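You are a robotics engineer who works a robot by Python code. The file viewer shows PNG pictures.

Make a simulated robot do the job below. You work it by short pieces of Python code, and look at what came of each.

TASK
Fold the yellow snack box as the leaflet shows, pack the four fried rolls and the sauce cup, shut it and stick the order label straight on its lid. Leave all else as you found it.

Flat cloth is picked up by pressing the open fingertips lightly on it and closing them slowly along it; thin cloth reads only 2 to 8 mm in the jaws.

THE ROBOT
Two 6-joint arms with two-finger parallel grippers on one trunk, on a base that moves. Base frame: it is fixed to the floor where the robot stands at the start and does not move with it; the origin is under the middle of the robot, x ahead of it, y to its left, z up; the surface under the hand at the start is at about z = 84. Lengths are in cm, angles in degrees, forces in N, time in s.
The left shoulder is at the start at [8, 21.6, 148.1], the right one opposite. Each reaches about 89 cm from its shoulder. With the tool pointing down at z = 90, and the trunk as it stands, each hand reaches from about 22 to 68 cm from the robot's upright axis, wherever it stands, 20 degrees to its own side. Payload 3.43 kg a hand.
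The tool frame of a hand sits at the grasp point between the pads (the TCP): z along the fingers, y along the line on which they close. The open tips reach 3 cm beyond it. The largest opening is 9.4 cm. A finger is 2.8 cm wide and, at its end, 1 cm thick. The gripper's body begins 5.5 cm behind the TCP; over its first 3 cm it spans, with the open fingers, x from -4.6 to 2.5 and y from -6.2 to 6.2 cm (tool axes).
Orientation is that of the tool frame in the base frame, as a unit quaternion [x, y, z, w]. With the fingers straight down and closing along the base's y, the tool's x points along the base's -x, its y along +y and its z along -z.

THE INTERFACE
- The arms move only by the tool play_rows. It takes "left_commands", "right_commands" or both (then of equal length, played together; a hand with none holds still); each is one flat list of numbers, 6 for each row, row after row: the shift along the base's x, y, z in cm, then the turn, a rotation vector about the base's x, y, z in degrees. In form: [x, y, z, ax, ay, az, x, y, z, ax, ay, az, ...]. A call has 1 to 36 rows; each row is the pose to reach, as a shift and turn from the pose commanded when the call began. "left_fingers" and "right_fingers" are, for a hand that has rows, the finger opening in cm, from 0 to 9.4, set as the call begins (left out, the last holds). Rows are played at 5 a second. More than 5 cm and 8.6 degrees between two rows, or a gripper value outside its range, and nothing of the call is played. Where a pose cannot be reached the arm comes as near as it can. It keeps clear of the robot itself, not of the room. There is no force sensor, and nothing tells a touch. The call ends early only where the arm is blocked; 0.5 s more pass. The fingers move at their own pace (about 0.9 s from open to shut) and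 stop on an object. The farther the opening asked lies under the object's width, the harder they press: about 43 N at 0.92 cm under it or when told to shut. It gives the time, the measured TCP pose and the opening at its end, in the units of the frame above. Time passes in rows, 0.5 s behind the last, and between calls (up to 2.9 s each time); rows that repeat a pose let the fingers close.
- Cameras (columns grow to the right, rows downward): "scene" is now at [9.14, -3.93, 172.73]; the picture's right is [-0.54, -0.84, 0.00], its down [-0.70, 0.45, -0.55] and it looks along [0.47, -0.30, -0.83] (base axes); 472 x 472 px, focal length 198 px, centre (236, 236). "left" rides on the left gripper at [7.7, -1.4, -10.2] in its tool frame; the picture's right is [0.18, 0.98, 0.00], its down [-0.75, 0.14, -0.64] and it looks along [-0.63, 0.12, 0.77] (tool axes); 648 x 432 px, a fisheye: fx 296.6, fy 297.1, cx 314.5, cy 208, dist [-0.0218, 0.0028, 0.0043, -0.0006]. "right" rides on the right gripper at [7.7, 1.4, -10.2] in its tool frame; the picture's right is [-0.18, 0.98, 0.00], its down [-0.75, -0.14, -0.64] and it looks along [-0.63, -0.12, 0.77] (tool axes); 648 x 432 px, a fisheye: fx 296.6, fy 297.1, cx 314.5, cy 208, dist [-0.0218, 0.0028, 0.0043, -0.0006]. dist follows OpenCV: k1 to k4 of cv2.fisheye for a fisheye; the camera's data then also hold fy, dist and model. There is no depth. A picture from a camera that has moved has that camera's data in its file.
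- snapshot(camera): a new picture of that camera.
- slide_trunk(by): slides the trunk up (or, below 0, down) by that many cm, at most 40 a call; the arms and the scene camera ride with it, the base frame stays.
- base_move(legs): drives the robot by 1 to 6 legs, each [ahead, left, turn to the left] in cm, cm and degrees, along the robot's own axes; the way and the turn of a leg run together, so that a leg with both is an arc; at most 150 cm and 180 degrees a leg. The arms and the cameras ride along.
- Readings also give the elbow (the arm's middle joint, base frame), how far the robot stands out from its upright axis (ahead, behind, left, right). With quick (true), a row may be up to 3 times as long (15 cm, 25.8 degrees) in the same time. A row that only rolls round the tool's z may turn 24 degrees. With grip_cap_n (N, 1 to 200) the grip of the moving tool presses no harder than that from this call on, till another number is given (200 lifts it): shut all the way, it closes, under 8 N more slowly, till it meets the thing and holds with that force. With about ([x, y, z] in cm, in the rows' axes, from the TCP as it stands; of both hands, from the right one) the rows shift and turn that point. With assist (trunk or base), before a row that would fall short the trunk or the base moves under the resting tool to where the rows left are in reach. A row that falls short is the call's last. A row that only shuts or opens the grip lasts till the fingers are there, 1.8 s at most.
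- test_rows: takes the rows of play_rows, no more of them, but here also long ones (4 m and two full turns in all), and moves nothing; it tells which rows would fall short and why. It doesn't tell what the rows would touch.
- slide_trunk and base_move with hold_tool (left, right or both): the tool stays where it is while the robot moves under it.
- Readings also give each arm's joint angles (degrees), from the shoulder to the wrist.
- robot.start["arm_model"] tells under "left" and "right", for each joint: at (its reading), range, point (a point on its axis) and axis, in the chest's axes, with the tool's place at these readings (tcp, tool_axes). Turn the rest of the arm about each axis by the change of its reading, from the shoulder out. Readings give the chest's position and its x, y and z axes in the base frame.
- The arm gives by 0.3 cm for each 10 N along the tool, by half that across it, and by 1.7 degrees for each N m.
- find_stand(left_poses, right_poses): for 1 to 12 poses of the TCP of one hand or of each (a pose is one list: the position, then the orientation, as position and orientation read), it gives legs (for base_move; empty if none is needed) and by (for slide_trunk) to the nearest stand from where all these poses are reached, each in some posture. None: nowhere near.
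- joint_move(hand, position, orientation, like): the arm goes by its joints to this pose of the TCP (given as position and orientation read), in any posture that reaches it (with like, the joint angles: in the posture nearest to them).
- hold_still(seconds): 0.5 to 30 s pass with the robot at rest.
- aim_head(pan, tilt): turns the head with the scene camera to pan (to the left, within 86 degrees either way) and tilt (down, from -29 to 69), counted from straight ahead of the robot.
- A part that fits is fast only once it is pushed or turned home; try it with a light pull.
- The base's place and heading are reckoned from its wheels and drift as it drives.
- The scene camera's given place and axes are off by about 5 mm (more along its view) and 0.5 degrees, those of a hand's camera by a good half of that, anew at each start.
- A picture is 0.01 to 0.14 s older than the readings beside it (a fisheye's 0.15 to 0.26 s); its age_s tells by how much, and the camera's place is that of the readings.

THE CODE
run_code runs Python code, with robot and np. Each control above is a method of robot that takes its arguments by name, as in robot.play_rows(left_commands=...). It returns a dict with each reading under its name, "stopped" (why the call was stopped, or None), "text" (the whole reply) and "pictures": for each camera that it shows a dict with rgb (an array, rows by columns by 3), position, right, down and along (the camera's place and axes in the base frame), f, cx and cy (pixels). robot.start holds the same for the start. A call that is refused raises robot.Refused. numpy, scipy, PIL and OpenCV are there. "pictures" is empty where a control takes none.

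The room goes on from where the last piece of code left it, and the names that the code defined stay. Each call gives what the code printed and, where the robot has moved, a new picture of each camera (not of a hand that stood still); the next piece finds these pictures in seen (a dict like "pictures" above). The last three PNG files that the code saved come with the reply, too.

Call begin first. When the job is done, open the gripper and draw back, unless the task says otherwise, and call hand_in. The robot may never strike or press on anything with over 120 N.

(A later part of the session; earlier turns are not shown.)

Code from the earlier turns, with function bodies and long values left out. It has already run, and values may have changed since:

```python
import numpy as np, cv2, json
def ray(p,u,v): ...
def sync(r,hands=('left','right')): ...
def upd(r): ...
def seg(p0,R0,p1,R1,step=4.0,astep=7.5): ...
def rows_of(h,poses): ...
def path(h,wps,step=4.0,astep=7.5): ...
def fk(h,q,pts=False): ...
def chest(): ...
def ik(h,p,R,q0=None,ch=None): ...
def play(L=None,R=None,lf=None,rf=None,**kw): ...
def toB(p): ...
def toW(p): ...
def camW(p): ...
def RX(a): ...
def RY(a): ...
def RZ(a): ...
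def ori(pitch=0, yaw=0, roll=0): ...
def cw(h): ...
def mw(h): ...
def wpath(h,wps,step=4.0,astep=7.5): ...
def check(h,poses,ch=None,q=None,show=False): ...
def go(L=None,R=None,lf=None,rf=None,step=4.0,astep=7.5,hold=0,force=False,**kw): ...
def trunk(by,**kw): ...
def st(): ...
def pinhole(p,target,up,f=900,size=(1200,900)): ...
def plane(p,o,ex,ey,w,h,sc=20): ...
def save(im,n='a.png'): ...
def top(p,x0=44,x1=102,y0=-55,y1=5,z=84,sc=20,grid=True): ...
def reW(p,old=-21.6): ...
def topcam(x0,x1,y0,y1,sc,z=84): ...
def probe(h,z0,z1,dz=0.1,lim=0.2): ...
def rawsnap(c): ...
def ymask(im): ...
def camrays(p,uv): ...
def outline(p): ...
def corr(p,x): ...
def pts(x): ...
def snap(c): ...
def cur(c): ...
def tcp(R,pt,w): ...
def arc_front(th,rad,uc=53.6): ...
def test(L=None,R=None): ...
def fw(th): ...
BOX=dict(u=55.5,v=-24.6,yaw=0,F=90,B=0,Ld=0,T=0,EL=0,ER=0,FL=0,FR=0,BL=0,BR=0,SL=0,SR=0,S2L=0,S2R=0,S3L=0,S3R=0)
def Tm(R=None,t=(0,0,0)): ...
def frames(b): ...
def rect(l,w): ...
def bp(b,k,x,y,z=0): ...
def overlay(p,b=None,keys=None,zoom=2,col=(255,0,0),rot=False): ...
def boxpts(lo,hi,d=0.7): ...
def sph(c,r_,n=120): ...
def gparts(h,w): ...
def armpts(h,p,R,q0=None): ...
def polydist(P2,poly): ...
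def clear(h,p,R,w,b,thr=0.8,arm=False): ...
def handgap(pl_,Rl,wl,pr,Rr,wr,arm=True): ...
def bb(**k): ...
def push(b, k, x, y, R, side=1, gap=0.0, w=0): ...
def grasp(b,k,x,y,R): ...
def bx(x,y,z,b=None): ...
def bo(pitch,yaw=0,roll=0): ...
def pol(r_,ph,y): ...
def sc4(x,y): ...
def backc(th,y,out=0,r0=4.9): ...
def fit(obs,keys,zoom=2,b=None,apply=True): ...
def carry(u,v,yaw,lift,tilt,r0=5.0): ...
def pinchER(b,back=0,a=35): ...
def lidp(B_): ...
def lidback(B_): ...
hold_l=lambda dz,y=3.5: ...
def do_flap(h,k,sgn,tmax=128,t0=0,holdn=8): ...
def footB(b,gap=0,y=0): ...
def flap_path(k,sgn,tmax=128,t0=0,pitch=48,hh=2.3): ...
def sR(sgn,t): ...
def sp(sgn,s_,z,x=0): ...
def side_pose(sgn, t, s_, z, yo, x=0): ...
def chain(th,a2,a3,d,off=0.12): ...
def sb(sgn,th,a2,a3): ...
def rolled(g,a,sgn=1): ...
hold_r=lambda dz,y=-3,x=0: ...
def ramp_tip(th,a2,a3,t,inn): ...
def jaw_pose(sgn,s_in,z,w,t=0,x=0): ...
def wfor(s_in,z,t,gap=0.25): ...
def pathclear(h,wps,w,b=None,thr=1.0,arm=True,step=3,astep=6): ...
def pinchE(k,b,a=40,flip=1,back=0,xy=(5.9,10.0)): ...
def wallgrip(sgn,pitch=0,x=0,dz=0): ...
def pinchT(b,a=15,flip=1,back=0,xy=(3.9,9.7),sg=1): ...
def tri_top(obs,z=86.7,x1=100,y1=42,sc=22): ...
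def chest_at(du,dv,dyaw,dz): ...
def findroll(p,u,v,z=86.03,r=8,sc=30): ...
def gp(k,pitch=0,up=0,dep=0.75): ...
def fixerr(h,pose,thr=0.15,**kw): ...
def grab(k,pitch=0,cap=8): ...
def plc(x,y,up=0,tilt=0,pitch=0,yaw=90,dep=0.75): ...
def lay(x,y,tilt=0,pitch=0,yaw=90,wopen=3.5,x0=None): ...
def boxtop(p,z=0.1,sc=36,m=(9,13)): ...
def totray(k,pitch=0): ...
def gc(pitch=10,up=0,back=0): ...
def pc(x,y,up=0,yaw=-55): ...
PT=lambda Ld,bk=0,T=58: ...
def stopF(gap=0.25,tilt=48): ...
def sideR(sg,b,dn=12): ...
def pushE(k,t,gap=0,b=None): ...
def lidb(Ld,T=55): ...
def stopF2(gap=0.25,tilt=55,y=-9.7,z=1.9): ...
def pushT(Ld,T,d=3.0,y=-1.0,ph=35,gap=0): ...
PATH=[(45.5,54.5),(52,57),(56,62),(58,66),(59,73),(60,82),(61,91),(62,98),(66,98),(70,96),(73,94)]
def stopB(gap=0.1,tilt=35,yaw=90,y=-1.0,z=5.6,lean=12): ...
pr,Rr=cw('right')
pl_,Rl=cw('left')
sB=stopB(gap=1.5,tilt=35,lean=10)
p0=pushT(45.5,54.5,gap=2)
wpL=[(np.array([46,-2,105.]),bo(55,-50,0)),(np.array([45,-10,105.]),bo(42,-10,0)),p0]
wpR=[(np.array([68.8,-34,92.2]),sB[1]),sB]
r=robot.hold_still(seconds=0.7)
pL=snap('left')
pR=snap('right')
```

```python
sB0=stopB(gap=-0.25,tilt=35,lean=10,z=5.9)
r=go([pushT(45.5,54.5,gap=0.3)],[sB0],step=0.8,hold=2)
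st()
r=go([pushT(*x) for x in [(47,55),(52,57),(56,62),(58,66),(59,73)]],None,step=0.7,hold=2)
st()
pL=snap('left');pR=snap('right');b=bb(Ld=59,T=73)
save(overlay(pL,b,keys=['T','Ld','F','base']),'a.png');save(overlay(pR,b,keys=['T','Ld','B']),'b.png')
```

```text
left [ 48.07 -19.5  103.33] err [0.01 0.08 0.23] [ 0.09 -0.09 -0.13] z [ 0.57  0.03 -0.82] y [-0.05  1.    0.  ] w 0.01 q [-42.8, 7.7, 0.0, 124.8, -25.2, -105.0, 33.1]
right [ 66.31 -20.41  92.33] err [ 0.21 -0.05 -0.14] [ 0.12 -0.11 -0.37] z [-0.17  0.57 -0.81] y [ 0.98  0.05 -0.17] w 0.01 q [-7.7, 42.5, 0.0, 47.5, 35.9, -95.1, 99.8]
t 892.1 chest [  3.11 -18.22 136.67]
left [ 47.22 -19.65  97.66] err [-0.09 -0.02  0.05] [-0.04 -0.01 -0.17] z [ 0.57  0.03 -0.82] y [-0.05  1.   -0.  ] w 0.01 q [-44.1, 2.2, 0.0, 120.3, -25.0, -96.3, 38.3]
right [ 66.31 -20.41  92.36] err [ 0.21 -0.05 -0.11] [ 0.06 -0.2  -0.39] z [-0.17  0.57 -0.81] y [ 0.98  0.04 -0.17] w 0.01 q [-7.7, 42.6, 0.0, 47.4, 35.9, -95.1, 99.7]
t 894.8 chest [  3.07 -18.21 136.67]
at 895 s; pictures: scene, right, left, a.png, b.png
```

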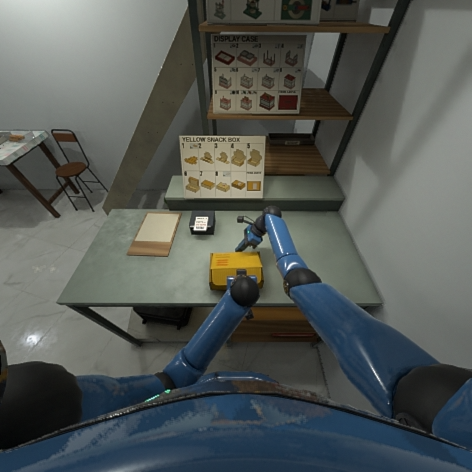

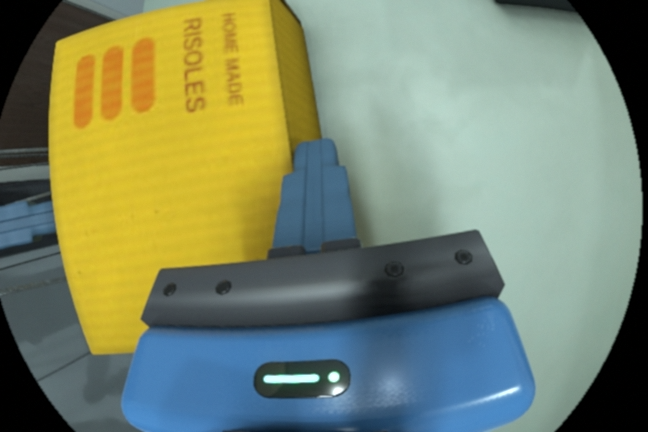

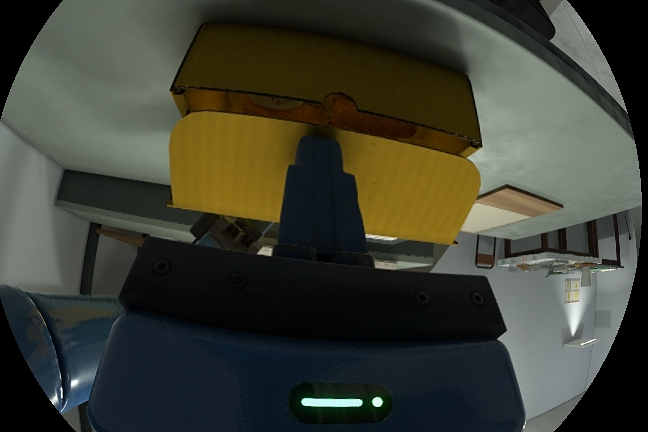

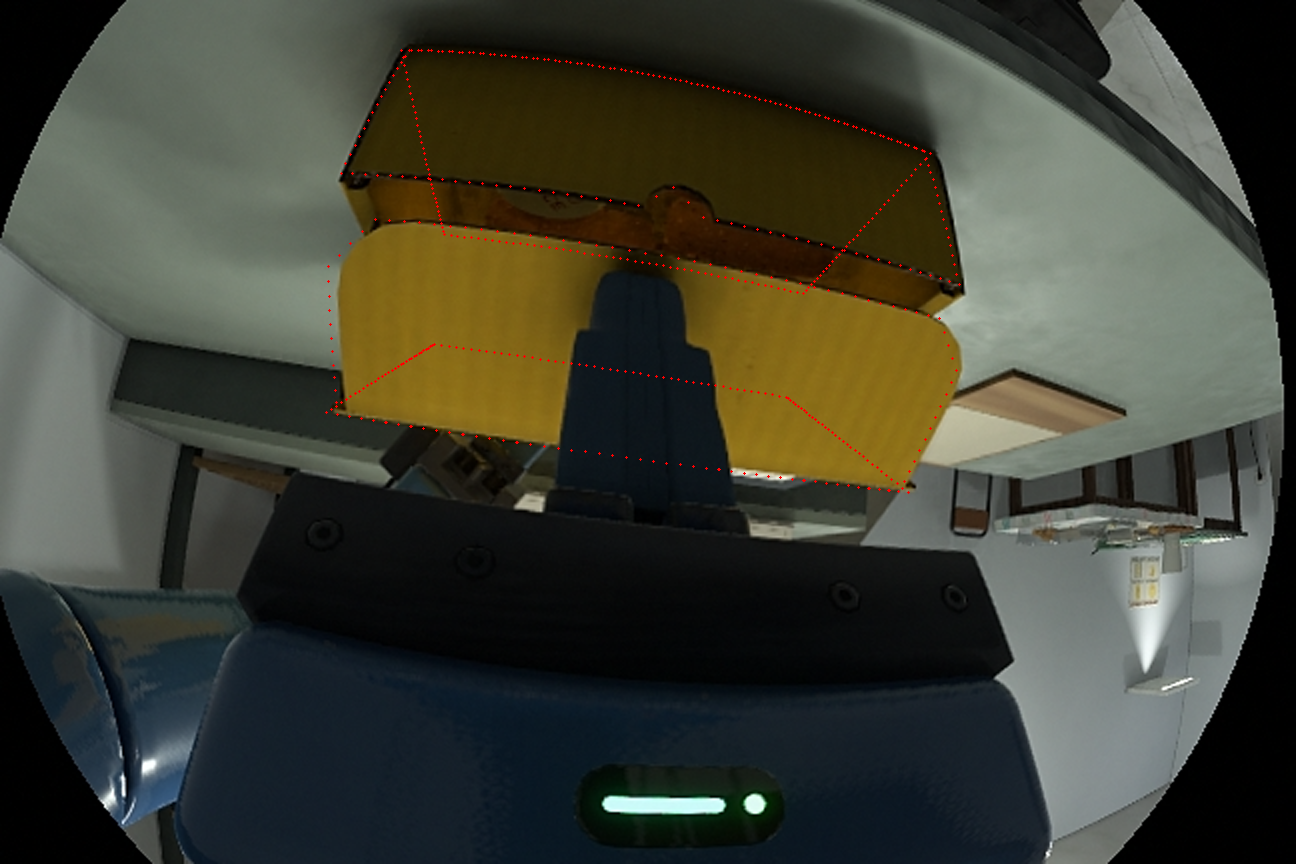

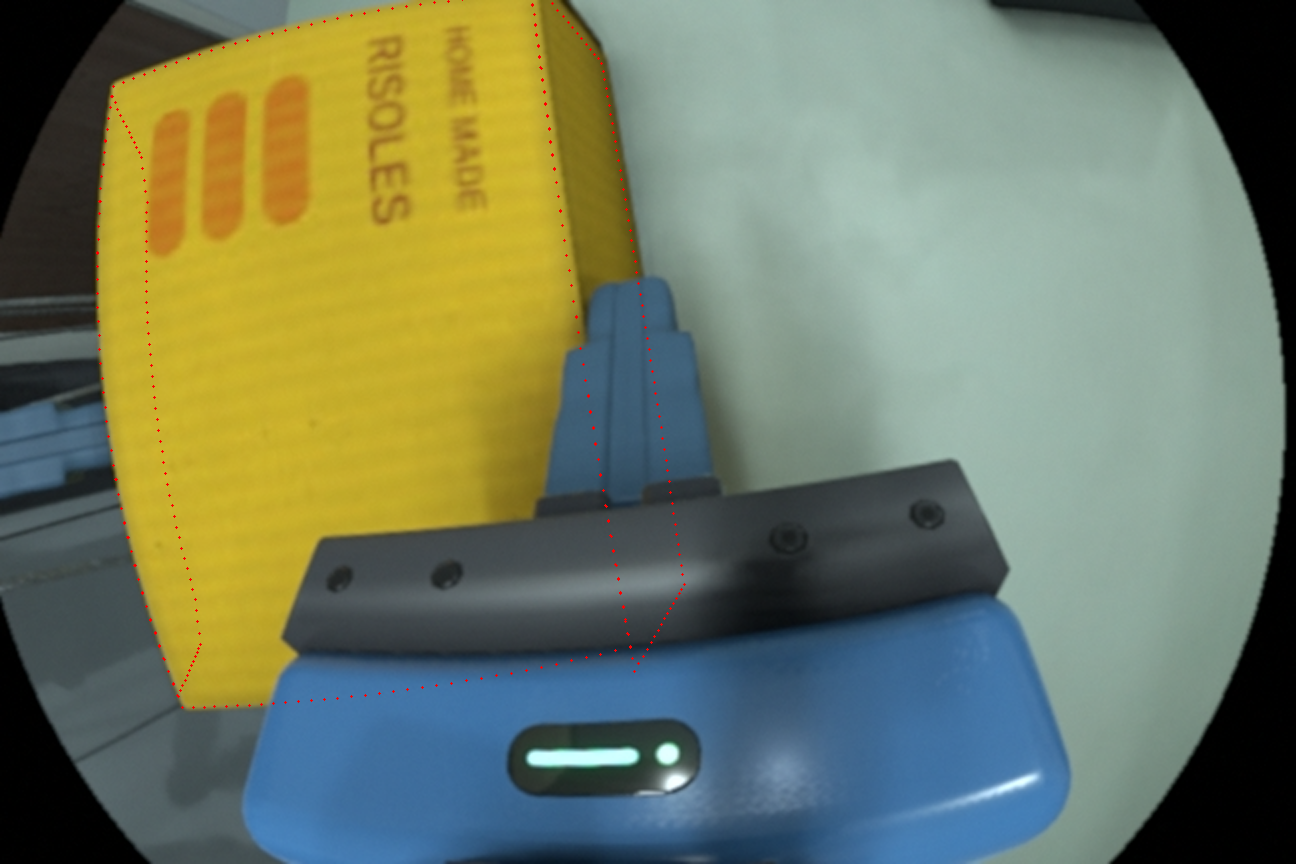

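```python
pL73=pL
r=go([pushT(*x) for x in [(59.5,78),(60,82),(60.3,87),(60.5,91)]],None,step=0.4,hold=3)
st()
pL=snap('left');pR=snap('right');b=bb(Ld=60.5,T=91)
save(overlay(pL,b,keys=['T','Ld','F','base'],zoom=4)[100:1100,600:2000],'a.png');save(overlay(pR,b,keys=['T','Ld','B']),'b.png')
```

```text
left [ 47.89 -19.67  96.58] err [-0.02 -0.08 -0.07] [ 0.05  0.12 -0.14] z [ 0.57  0.03 -0.82] y [-0.05  1.    0.  ] w 0.01 q [-43.2, 2.2, 0.0, 118.2, -24.4, -94.2, 38.5]
right [ 66.37 -20.42  92.38] err [ 0.27 -0.06 -0.09] [ 0.07 -0.39 -0.35] z [-0.16  0.57 -0.81] y [ 0.98  0.05 -0.17] w 0.01 q [-7.7, 42.6, 0.0, 47.4, 35.9, -95.0, 99.7]
t 896.3 chest [  3.07 -18.21 136.67]
at 896 s; pictures: scene, left, a.png, b.png
```

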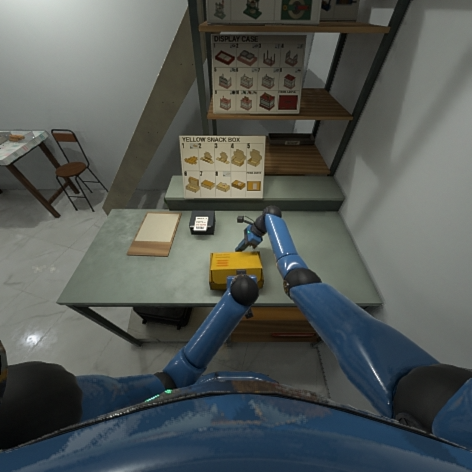

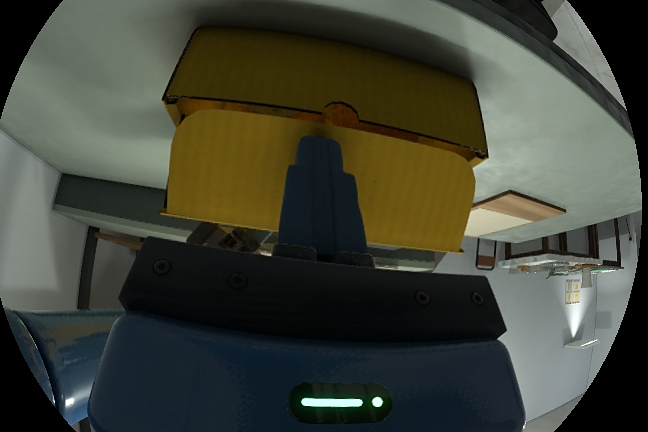

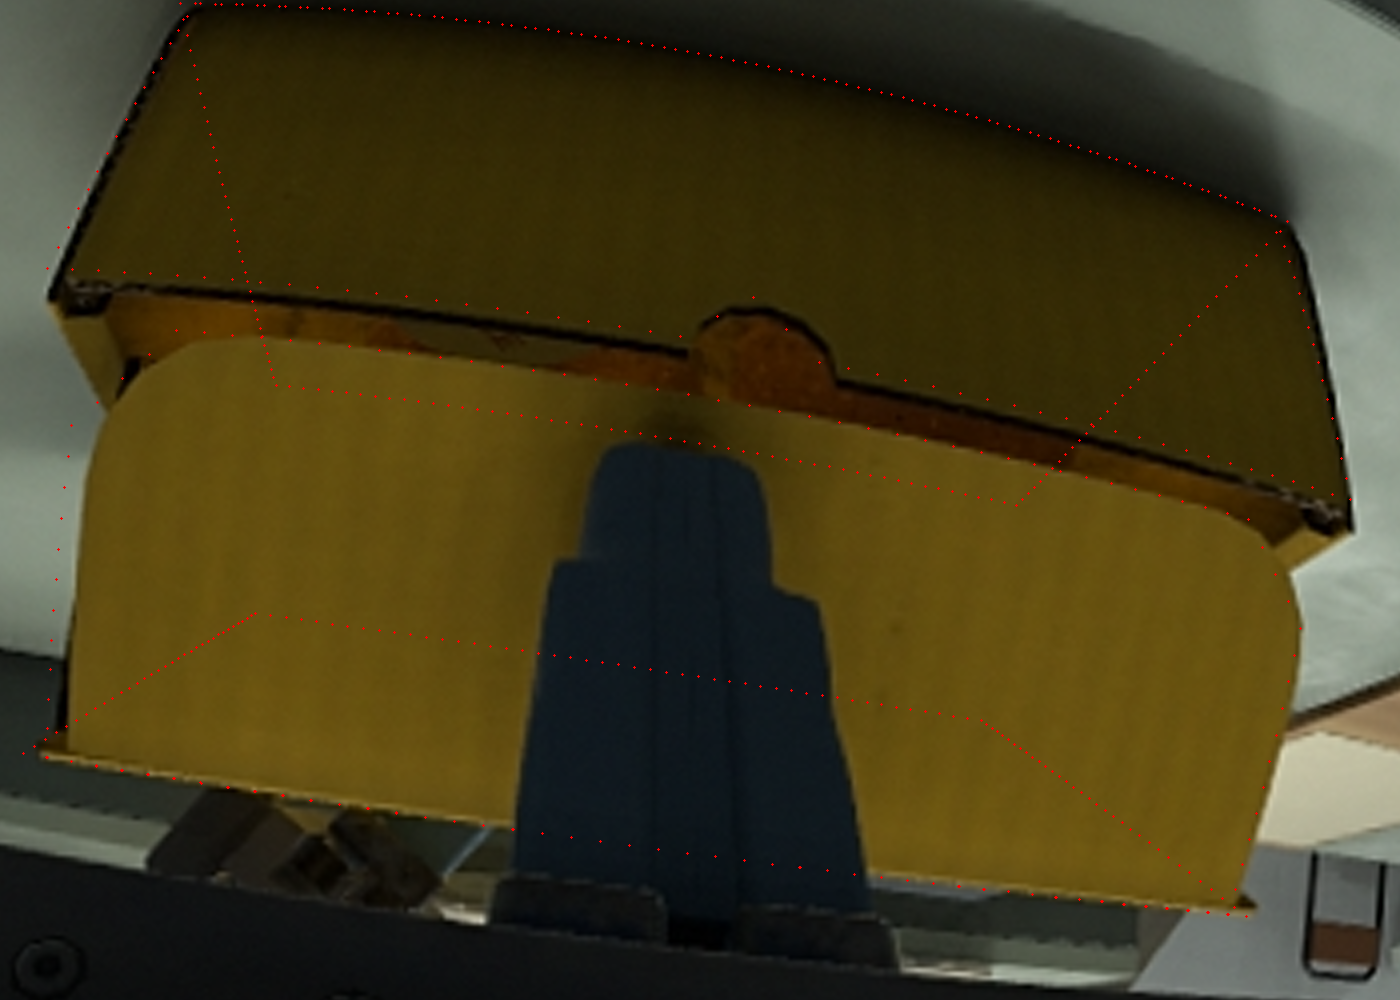

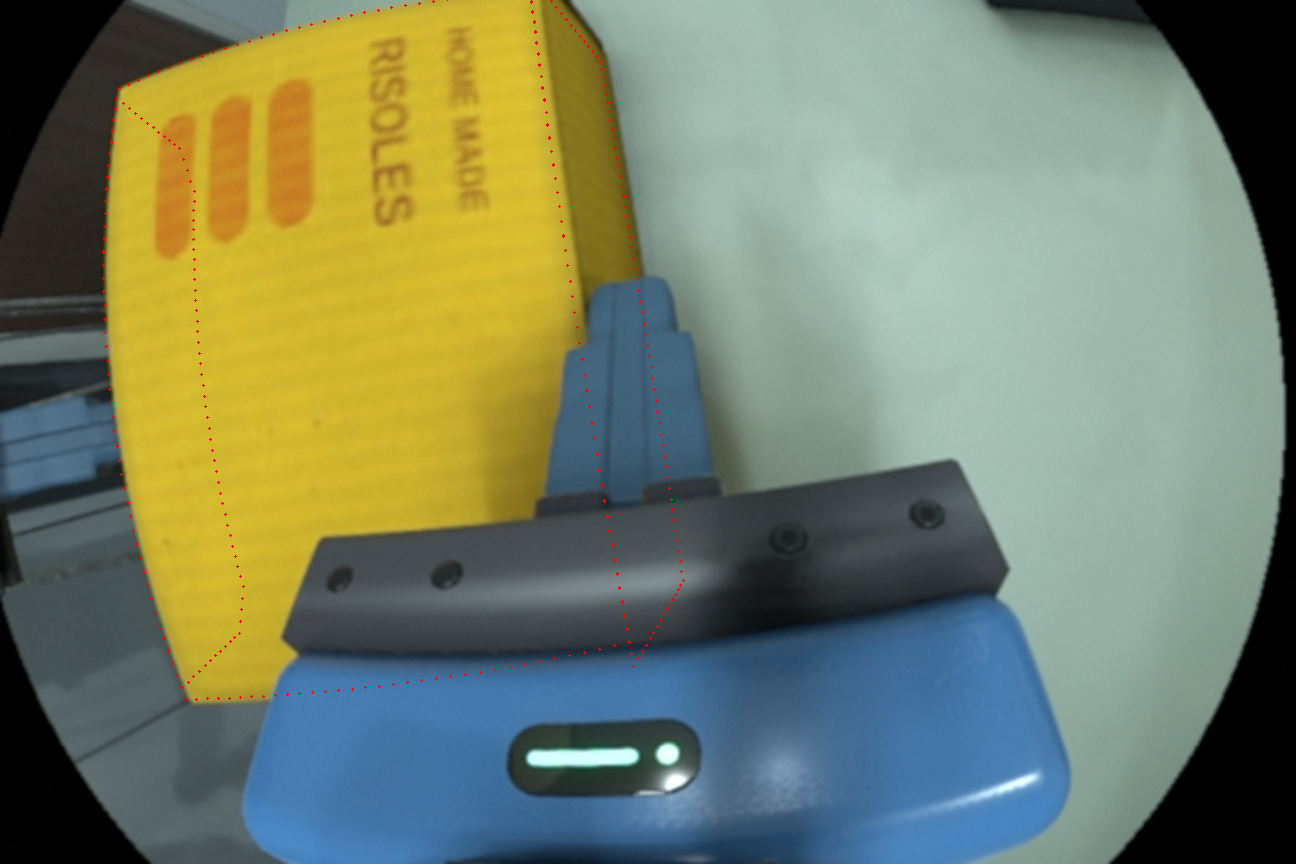

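```python
def o4(p,k,a,c,x,y,ox=600,oy=100): return (p,k,a,c,(x+ox+.5)/2-.5,(y+oy+.5)/2-.5)
obs=[o4(pL,'Ld',13.95,-9.7,38,748),o4(pL,'Ld',13.95,9.7,1256,906),o4(pL,'F',6.8,10.48,62,283),o4(pL,'F',6.8,-10.48,1342,513),
o4(pL,'F',0,10.48,197,5),o4(pL,'F',0,-10.48,1285,222)]
obs+=[o4(pL,'T',(6.25,-8),(6.25,8),*q) for q in [(300,338),(620,378),(900,432),(1150,492)]]
obs+=[o4(pL,'F',(6.8,-10),(6.8,10),*q) for q in [(300,298),(620,343),(900,394),(1150,453)]]
obs+=[(pR,'Ld',13.95,9.7,119,88),(pR,'Ld',13.95,-9.7,191,703),(pR,'Ld',(0,-9),(0,9.7),562,150),(pR,'Ld',(0,-9),(0,9.7),584,300)]
def tipinfo(b):
    Mi=np.linalg.inv(frames(b)['base']);t=(Mi@np.r_[bp(b,'T',6.25,0,-0.1),1])[:3];w=(Mi@np.r_[bp(b,'F',6.8,0,0.1),1])[:3]
    print('tip outer',t.round(2),'wall top inner',w.round(2))
b1=fit(obs,['u','v','yaw','Ld','T','F','B'],b=bb(Ld=60.5,T=91),apply=False);tipinfo(b1)
b2=fit(obs,['u','v','yaw','z','Ld','T'],b=bb(Ld=60.5,T=91),apply=False);tipinfo(b2)
b3=fit(obs,['u','v','yaw','Ld','T'],b=bb(Ld=60.5,T=91),apply=False);tipinfo(b3)
pm,Rm=mw('left')
for b in (b1,b2,b3):
    print((np.linalg.inv(frames(b)['T'])@np.r_[pm+Rm.apply([-1.4,0,3]),1]).round(2))
```

```text
{'u': 57.44, 'v': -17.97, 'yaw': 3.32, 'Ld': 63.49, 'T': 86.35, 'F': 87.27, 'B': 88.68} res [-0.6  0.1 -2.5  0.7 -0.8  0.5  0.4 -1.   0.5  0.1 -1.2 -1.5 -0.4 -0.6  0.2  0.8  1.  -0.2 -0.   0.1  2.4 -1.8  0.5 -3.5  1.2  0.7]
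tip outer [-8.41  0.    8.03] wall top inner [-7.34 -0.    6.8 ]
{'u': 57.72, 'v': -17.96, 'yaw': 3.37, 'z': 84.2, 'Ld': 61.4, 'T': 87.88} res [-0.8  0.1 -2.3  0.7 -1.4  0.2  1.1 -1.3  0.8  3.3 -3.   0.8 -0.4 -0.6  0.2  0.9  0.6 -0.6 -0.4 -0.3  2.1 -1.5  0.5 -3.4  1.5  0.9]
tip outer [-8.55  0.    7.89] wall top inner [-7.71  0.    6.78]
{'u': 57.74, 'v': -17.96, 'yaw': 3.4, 'Ld': 61.22, 'T': 86.05} res [-0.5  0.1 -2.6  0.5 -1.1 -0.3  0.9 -1.9  1.   3.1 -3.2  0.4 -0.5 -0.7  0.2  0.8  0.1 -1.2 -1.  -0.9  2.5 -1.7  0.9 -3.3  0.9  0.3]
tip outer [-8.71 -0.    8.04] wall top inner [-7.71  0.    6.78]
[ 3.06 -1.17 -0.13  1.  ]
[ 3.05 -1.15 -0.2   1.  ]
[ 3.06 -1.15 -0.14  1.  ]
at 896 s; pictures: none, as the robot has not moved
```

```python
BOX.update({k:b1[k] for k in ['u','v','yaw','F','B']})
def pT(L,T): return tcp(bo(35),[-1.4,0,3],bp(bb(Ld=L,T=T),'T',3.06,-1.17,-0.13))
Rp=cw('left')[1];off=cw('left')[0]-pT(b1['Ld'],b1['T']);print(off)
for L,T in [(63.5,90),(64,94),(64,97),(64,99),(65,99),(67,99),(70,98),(73,97),(75,96)]:
    print(L,T,end=' ');tipinfo(bb(Ld=L,T=T))
r=go([(pT(*x)+off,Rp) for x in [(63.6,90),(64,94),(64,97)]],None,step=0.25,hold=3)
st()
pL=snap('left');pR=snap('right');b=bb(Ld=64,T=97)
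save(overlay(pL,b,keys=['T','Ld','F','base'],zoom=4)[100:1100,600:2000],'a.png');save(overlay(pR,b,keys=['T','Ld','B']),'b.png')
```

```text
[0.03 0.11 0.07]
63.5 90 tip outer [-8.07  0.    7.83] wall top inner [-7.34 -0.    6.8 ]
64 94 tip outer [-7.68  0.    7.5 ] wall top inner [-7.34 -0.    6.8 ]
64 97 tip outer [-7.38  0.    7.37] wall top inner [-7.34 -0.    6.8 ]
64 99 tip outer [-7.18  0.    7.3 ] wall top inner [-7.34 -0.    6.8 ]
65 99 tip outer [-7.18  0.    7.05] wall top inner [-7.34 -0.    6.8 ]
67 99 tip outer [-7.18  0.    6.54] wall top inner [-7.34 -0.    6.8 ]
70 98 tip outer [-7.26  0.    5.81] wall top inner [-7.34 -0.    6.8 ]
73 97 tip outer [-7.29 -0.    5.07] wall top inner [-7.34 -0.    6.8 ]
75 96 tip outer [-7.33 -0.    4.59] wall top inner [-7.34 -0.    6.8 ]
left [ 48.33 -19.51  96.23] err [-0.06  0.06 -0.02] [-0.02  0.26 -0.38] z [ 0.57  0.03 -0.82] y [-0.05  1.   -0.  ] w 0.01 q [-42.5, 2.3, 0.0, 117.4, -24.0, -93.3, 38.2]
right [ 66.29 -20.39  92.34] err [ 0.18 -0.03 -0.13] [ 0.16 -0.45 -0.38] z [-0.16  0.57 -0.81] y [ 0.99  0.05 -0.17] w 0.01 q [-7.7, 42.6, 0.0, 47.5, 35.9, -94.9, 99.7]
t 897.8 chest [  3.07 -18.23 136.67]
at 898 s; pictures: scene, left, a.png, b.png
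```

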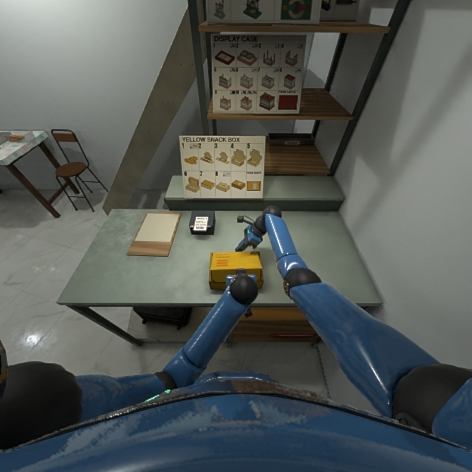

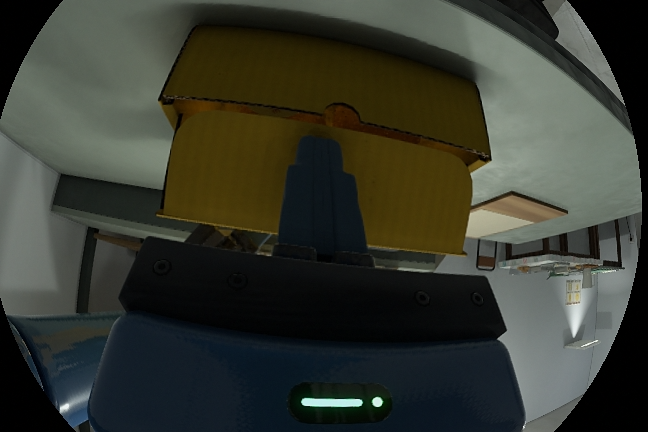

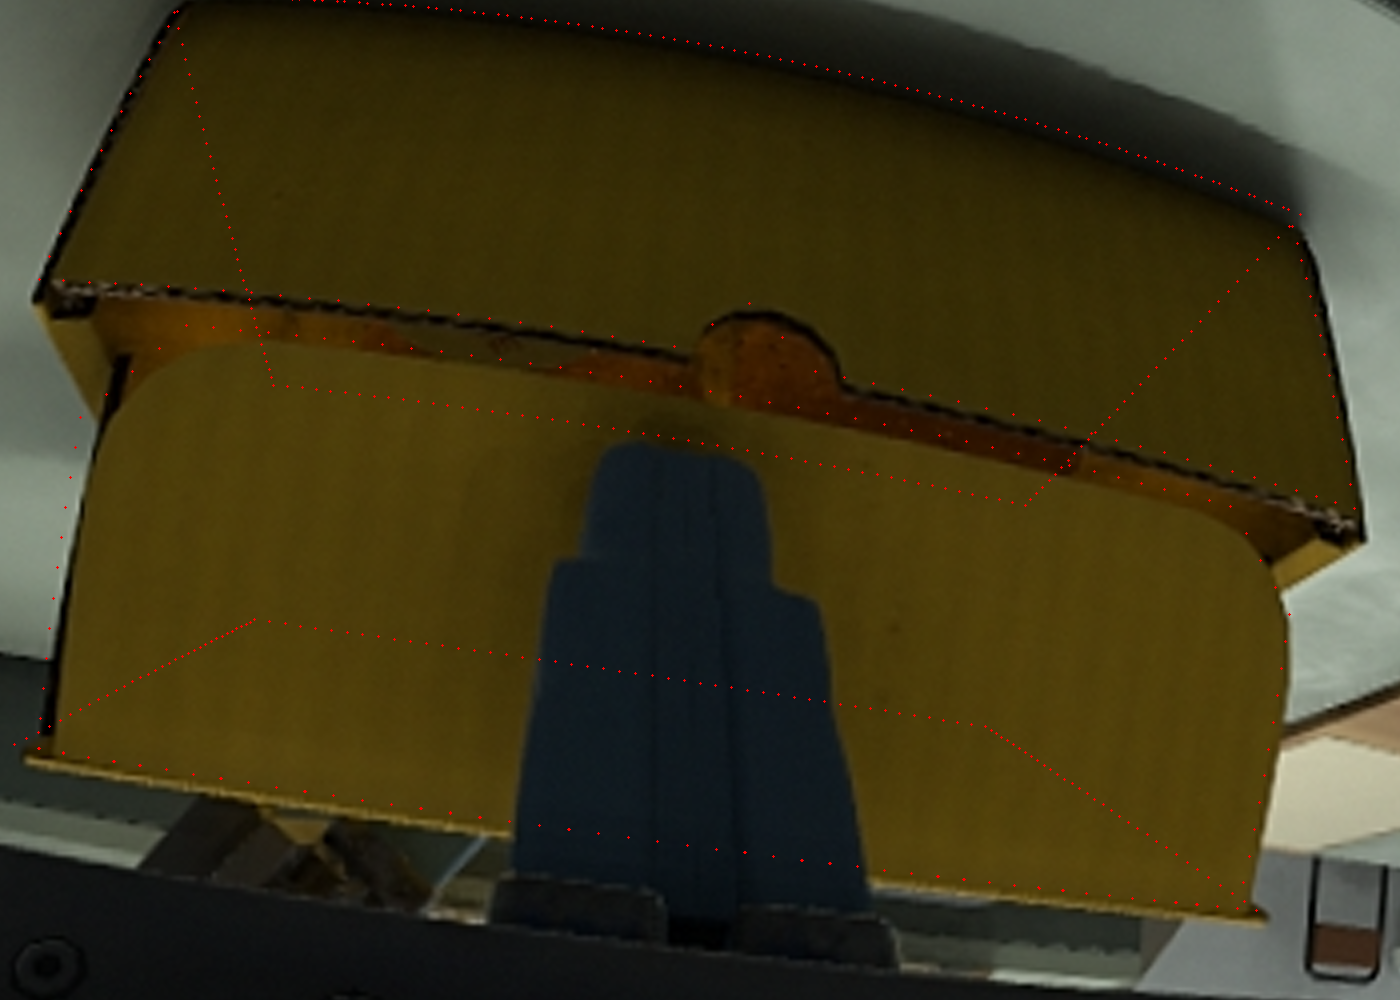

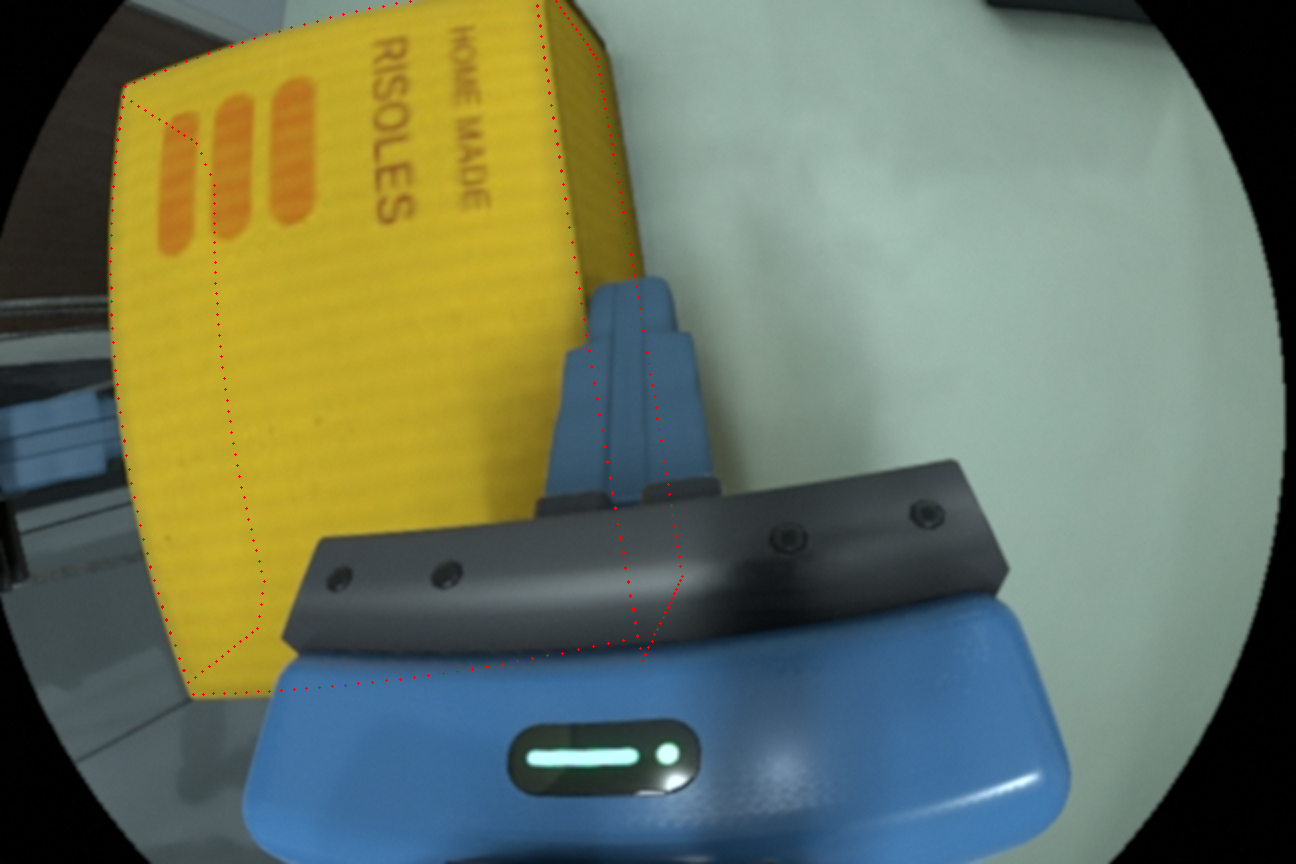

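```python
pL86=obs[0][0];b86=dict(b1)
def mkobs(pL,pR,lid,wt,wb,tip,wall,rl,hin):
    o=[o4(pL,'Ld',13.95,-9.7,*lid[0]),o4(pL,'Ld',13.95,9.7,*lid[1]),o4(pL,'F',6.8,10.48,*wt[0]),o4(pL,'F',6.8,-10.48,*wt[1]),o4(pL,'F',0,10.48,*wb[0]),o4(pL,'F',0,-10.48,*wb[1])]
    o+=[o4(pL,'T',(6.25,-8),(6.25,8),*q) for q in tip]+[o4(pL,'F',(6.8,-10),(6.8,10),*q) for q in wall]
    o+=[(pR,'Ld',13.95,9.7,*rl[0]),(pR,'Ld',13.95,-9.7,*rl[1])]+[(pR,'Ld',(0,-9),(0,9.7),*q) for q in hin]
    return o
obs=mkobs(pL,pR,[(23,757),(1269,916)],[(46,287),(1357,526)],[(180,5),(1295,230)],[(300,345),(620,385),(900,440),(1150,500)],[(300,301),(620,348),(900,399),(1150,459)],[(122,87),(194,699)],[(565,150),(586,300)])
def onpanel(p,b,k,x,y,z=-0.1,ox=600,oy=100,zoom=4):
    M=frames(b)[k];d=ray(p,(x+ox+.5)/zoom-.5,(y+oy+.5)/zoom-.5);o=np.array(p['position'])
    Mi=np.linalg.inv(M);o2=(Mi@np.r_[o,1])[:3];d2=Mi[:3,:3]@d
    return (o2+d2*(z-o2[2])/d2[2])[:2].round(2)
print([onpanel(pL86,b86,'T',*q) for q in [(88,480),(68,740),(1301,630),(1238,895)]])
for keys,b0 in((['u','v','yaw','Ld','T','F','B'],bb(Ld=64,T=97)),(['u','v','yaw','z','Ld','T'],bb(Ld=64,T=97,F=84.2,B=91))):
    b1=fit(obs,keys,b=b0,apply=False);tipinfo(b1)
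    print([onpanel(pL,b1,'T',*q) for q in [(92,460),(55,740),(1289,640),(1252,900)]])
    pm,Rm=mw('left');print((np.linalg.inv(frames(b1)['T'])@np.r_[pm+Rm.apply([-1.4,0,3]),1]).round(2))
b73=bb(u=57.45,v=-18.09,yaw=3.0,F=84.2,B=91,Ld=59,T=73)
print([onpanel(pL73,b73,'T',*q,ox=0,oy=0,zoom=2) for q in [(338,290),(345,400),(961,360),(905,482)]])
```

```text
[array([ 4.07, -8.97]), array([ 0.25, -9.1 ]), array([4.73, 9.08]), array([0.26, 9.36])]
{'u': 57.61, 'v': -17.88, 'yaw': 3.53, 'Ld': 63.19, 'T': 96.53, 'F': 87.62, 'B': 89.04} res [-0.3 -0.5 -3.7  0.4  0.1  0.5 -1.7 -3.4  2.5 -0.1 -2.2 -4.  -0.6 -0.8  0.4  1.2  1.3 -0.5 -0.5 -0.8  1.3 -2.5 -0.5 -2.1  1.5  0.1]
tip outer [-7.47  0.    7.51] wall top inner [-7.3 -0.   6.8]
[array([ 4.36, -9.04]), array([ 0.32, -9.12]), array([4.53, 9.28]), array([0.31, 9.5 ])]
[ 3.2  -1.1  -0.26  1.  ]
{'u': 57.86, 'v': -17.87, 'yaw': 3.36, 'z': 84.3, 'Ld': 61.91, 'T': 97.19} res [-0.6 -0.8 -3.3  0.4 -1.1  0.5 -0.2 -2.4  2.5  3.3 -3.5 -0.5 -0.5 -0.8  0.3  1.1  1.4 -0.3 -0.2 -0.4  1.1 -2.5 -1.2 -2.6  1.9  0.7]
tip outer [-7.64 -0.    7.31] wall top inner [-7.71  0.    6.78]
[array([ 4.34, -9.07]), array([ 0.3, -9.1]), array([4.52, 9.31]), array([0.3 , 9.47])]
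[ 3.17 -1.11 -0.27  1.  ]
[array([ 4.17, -8.95]), array([ 0.63, -8.92]), array([5.19, 9.23]), array([0.48, 9.29])]
at 898 s; pictures: none, as the robot has not moved
```

```python
r=go([(pT(*x)+off,Rp) for x in [(64.3,99.5),(65.5,100),(66.5,100),(67.5,99.8),(68.5,99.5)]],None,step=0.25,hold=3)
st()
pL=snap('left');pR=snap('right');b=bb(Ld=68,T=99.5,u=57.6,v=-17.9,yaw=3.4)
save(overlay(pL,b,keys=['Ld','base'],zoom=4)[100:1100,600:2000],'a.png');save(overlay(pR,b,keys=['T','Ld','B']),'b.png')
```

```text
left [ 48.24 -19.49  94.93] err [-0.03  0.08 -0.21] [-0.05  0.25 -0.27] z [ 0.57  0.03 -0.82] y [-0.05  1.   -0.  ] w 0.01 q [-42.7, 1.5, 0.0, 116.0, -24.1, -91.4, 39.2]
right [ 66.29 -20.39  92.35] err [ 0.18 -0.03 -0.12] [ 0.16 -0.45 -0.38] z [-0.16  0.57 -0.81] y [ 0.99  0.05 -0.17] w 0.01 q [-7.7, 42.6, 0.0, 47.5, 35.9, -94.9, 99.7]
t 899.7 chest [  3.08 -18.22 136.67]
at 900 s; pictures: scene, left, a.png, b.png
```

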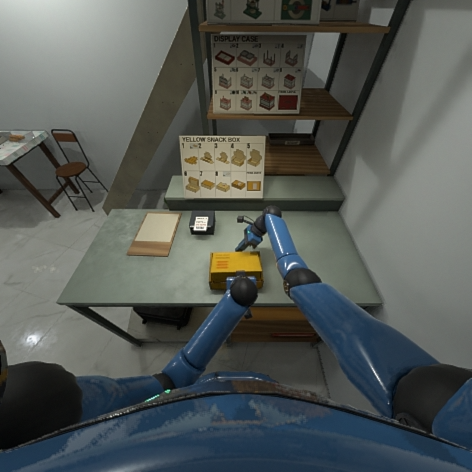

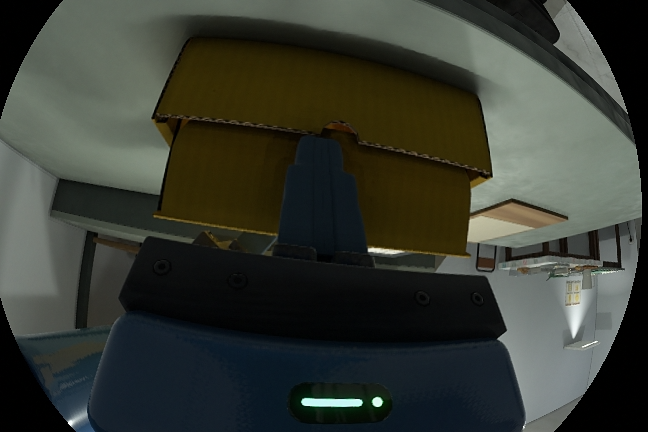

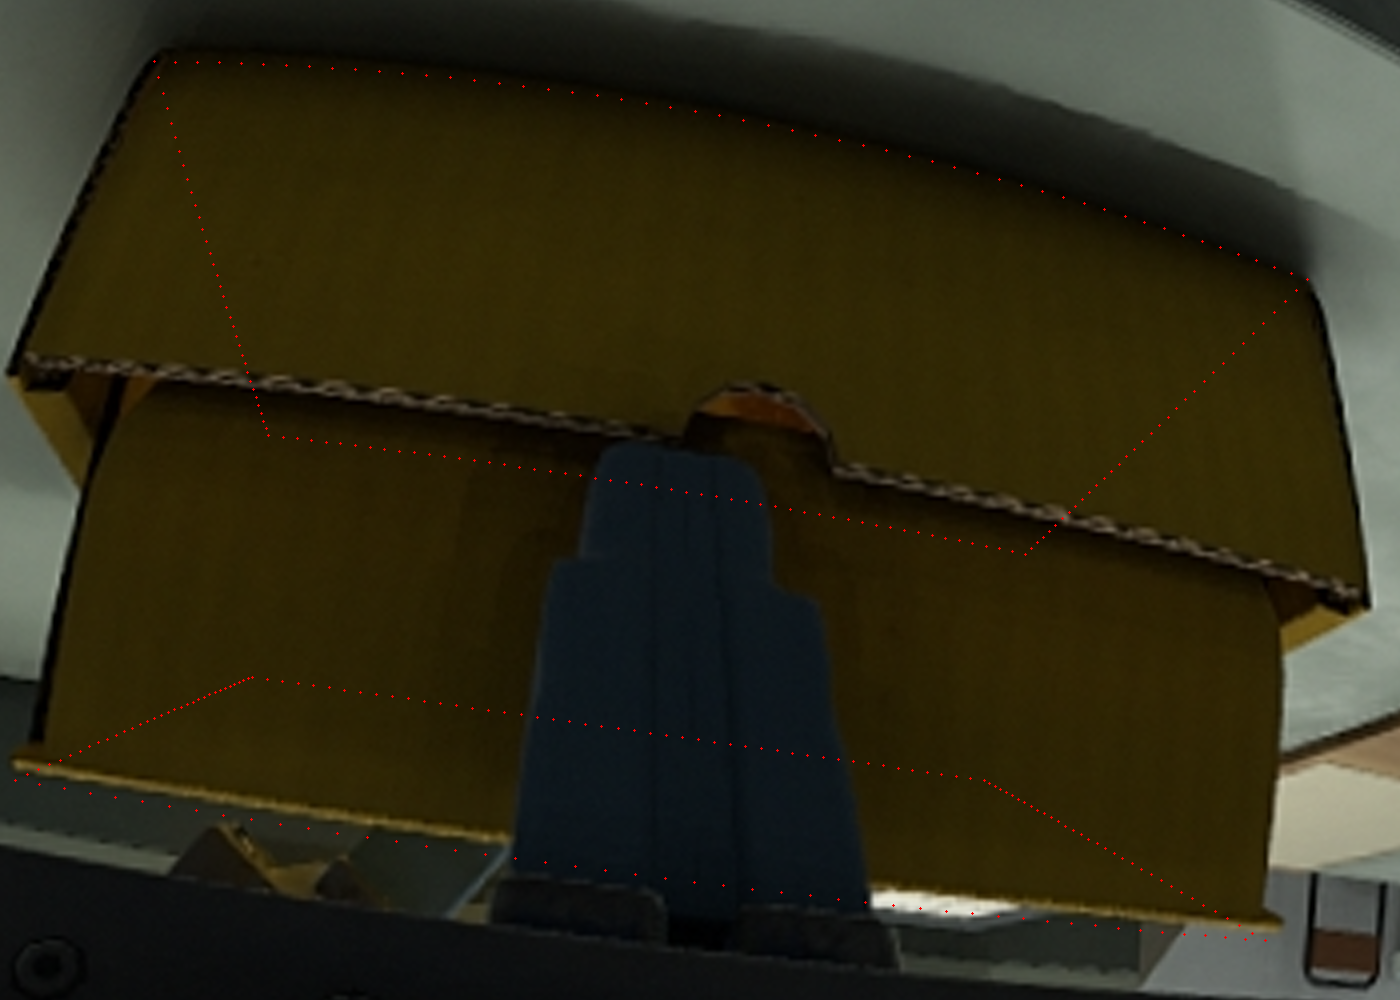

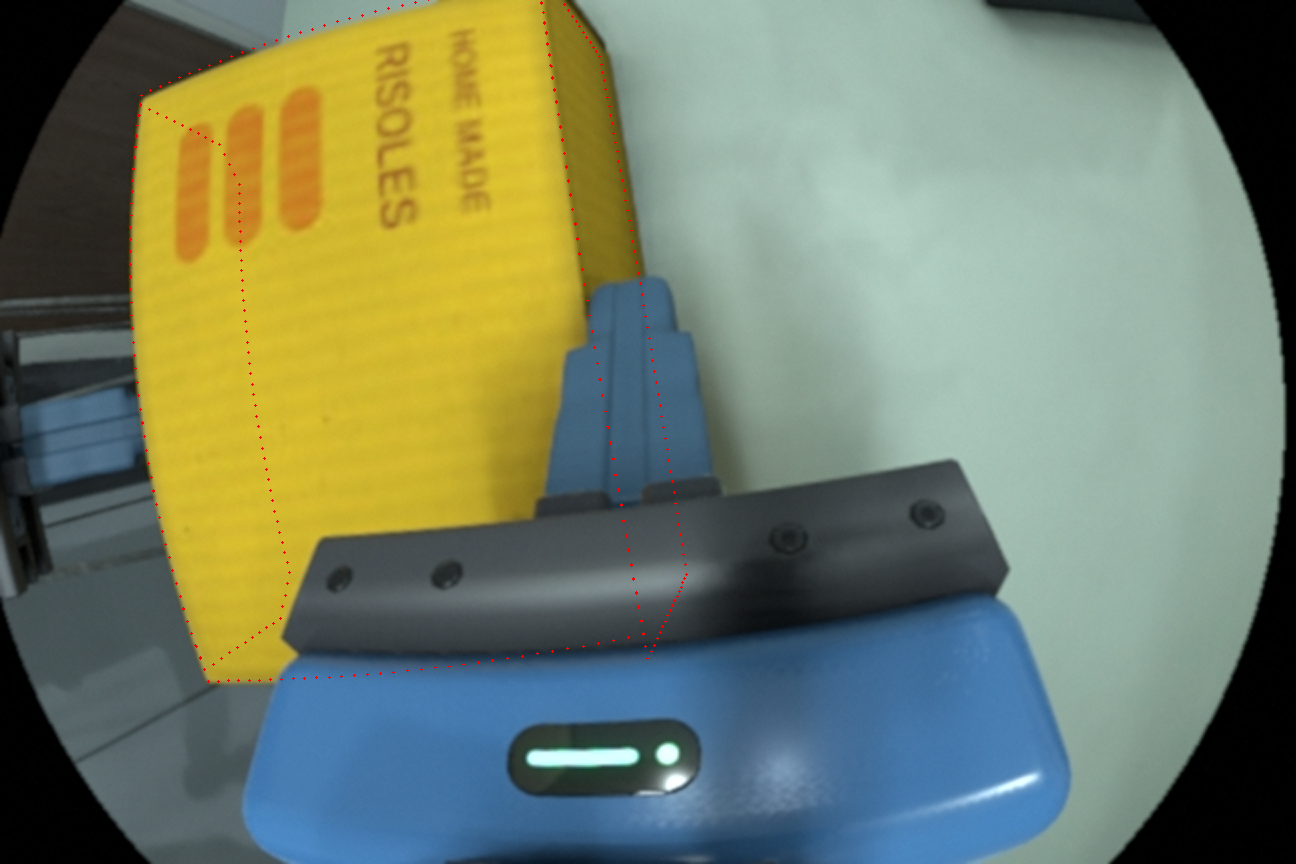

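```python
r=go([(pT(*x)+off,Rp) for x in [(70,98.5),(72,97.5),(73.7,96.5)]],None,step=0.3,hold=3)
st()
pA=snap('left')
p0=cw('left')[0]
r=go([(p0+[-0.4,0,0],Rp),(p0+[-0.8,0,0.2],Rp),(p0+[-1.6,0,0.9],Rp)],None,step=0.2,hold=4)
st()
pL=snap('left');pR=snap('right');b=bb(Ld=73.7,T=96,u=57.55,v=-17.95,yaw=3.3)
save(np.vstack([overlay(pA,b,keys=['Ld','base'],zoom=3)[100:800,400:1550],overlay(pL,b,keys=['Ld','base'],zoom=3)[100:800,400:1550]]),'a.png');save(overlay(pR,b,keys=['T','Ld','B']),'b.png')
```

```text
left [ 47.98 -19.61  93.91] err [ 0.03 -0.02 -0.01] [ 0.07  0.02 -0.14] z [ 0.57  0.03 -0.82] y [-0.05  1.    0.  ] w 0.01 q [-43.1, 0.5, 0.0, 115.0, -24.4, -89.6, 40.5]
right [ 66.31 -20.39  92.34] err [ 0.2  -0.03 -0.13] [ 0.07 -0.39 -0.35] z [-0.16  0.57 -0.81] y [ 0.98  0.05 -0.17] w 0.01 q [-7.7, 42.6, 0.0, 47.5, 35.9, -95.0, 99.7]
t 901.6 chest [  3.12 -18.21 136.67]
left [ 46.37 -19.5   94.74] err [ 0.02  0.09 -0.08] [ 0.07  0.02 -0.14] z [ 0.57  0.03 -0.82] y [-0.05  1.    0.  ] w 0.01 q [-45.0, -0.8, 0.0, 118.0, -25.2, -91.9, 41.3]
right [ 66.08 -20.41  92.18] err [-0.03 -0.05 -0.29] [ 0.12 -0.11 -0.37] z [-0.17  0.57 -0.81] y [ 0.98  0.05 -0.17] w 0.01 q [-7.7, 42.5, 0.0, 47.6, 36.0, -95.2, 99.8]
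t 904.7 chest [  3.11 -18.21 136.67]
at 905 s; pictures: scene, left, a.png, b.png
```

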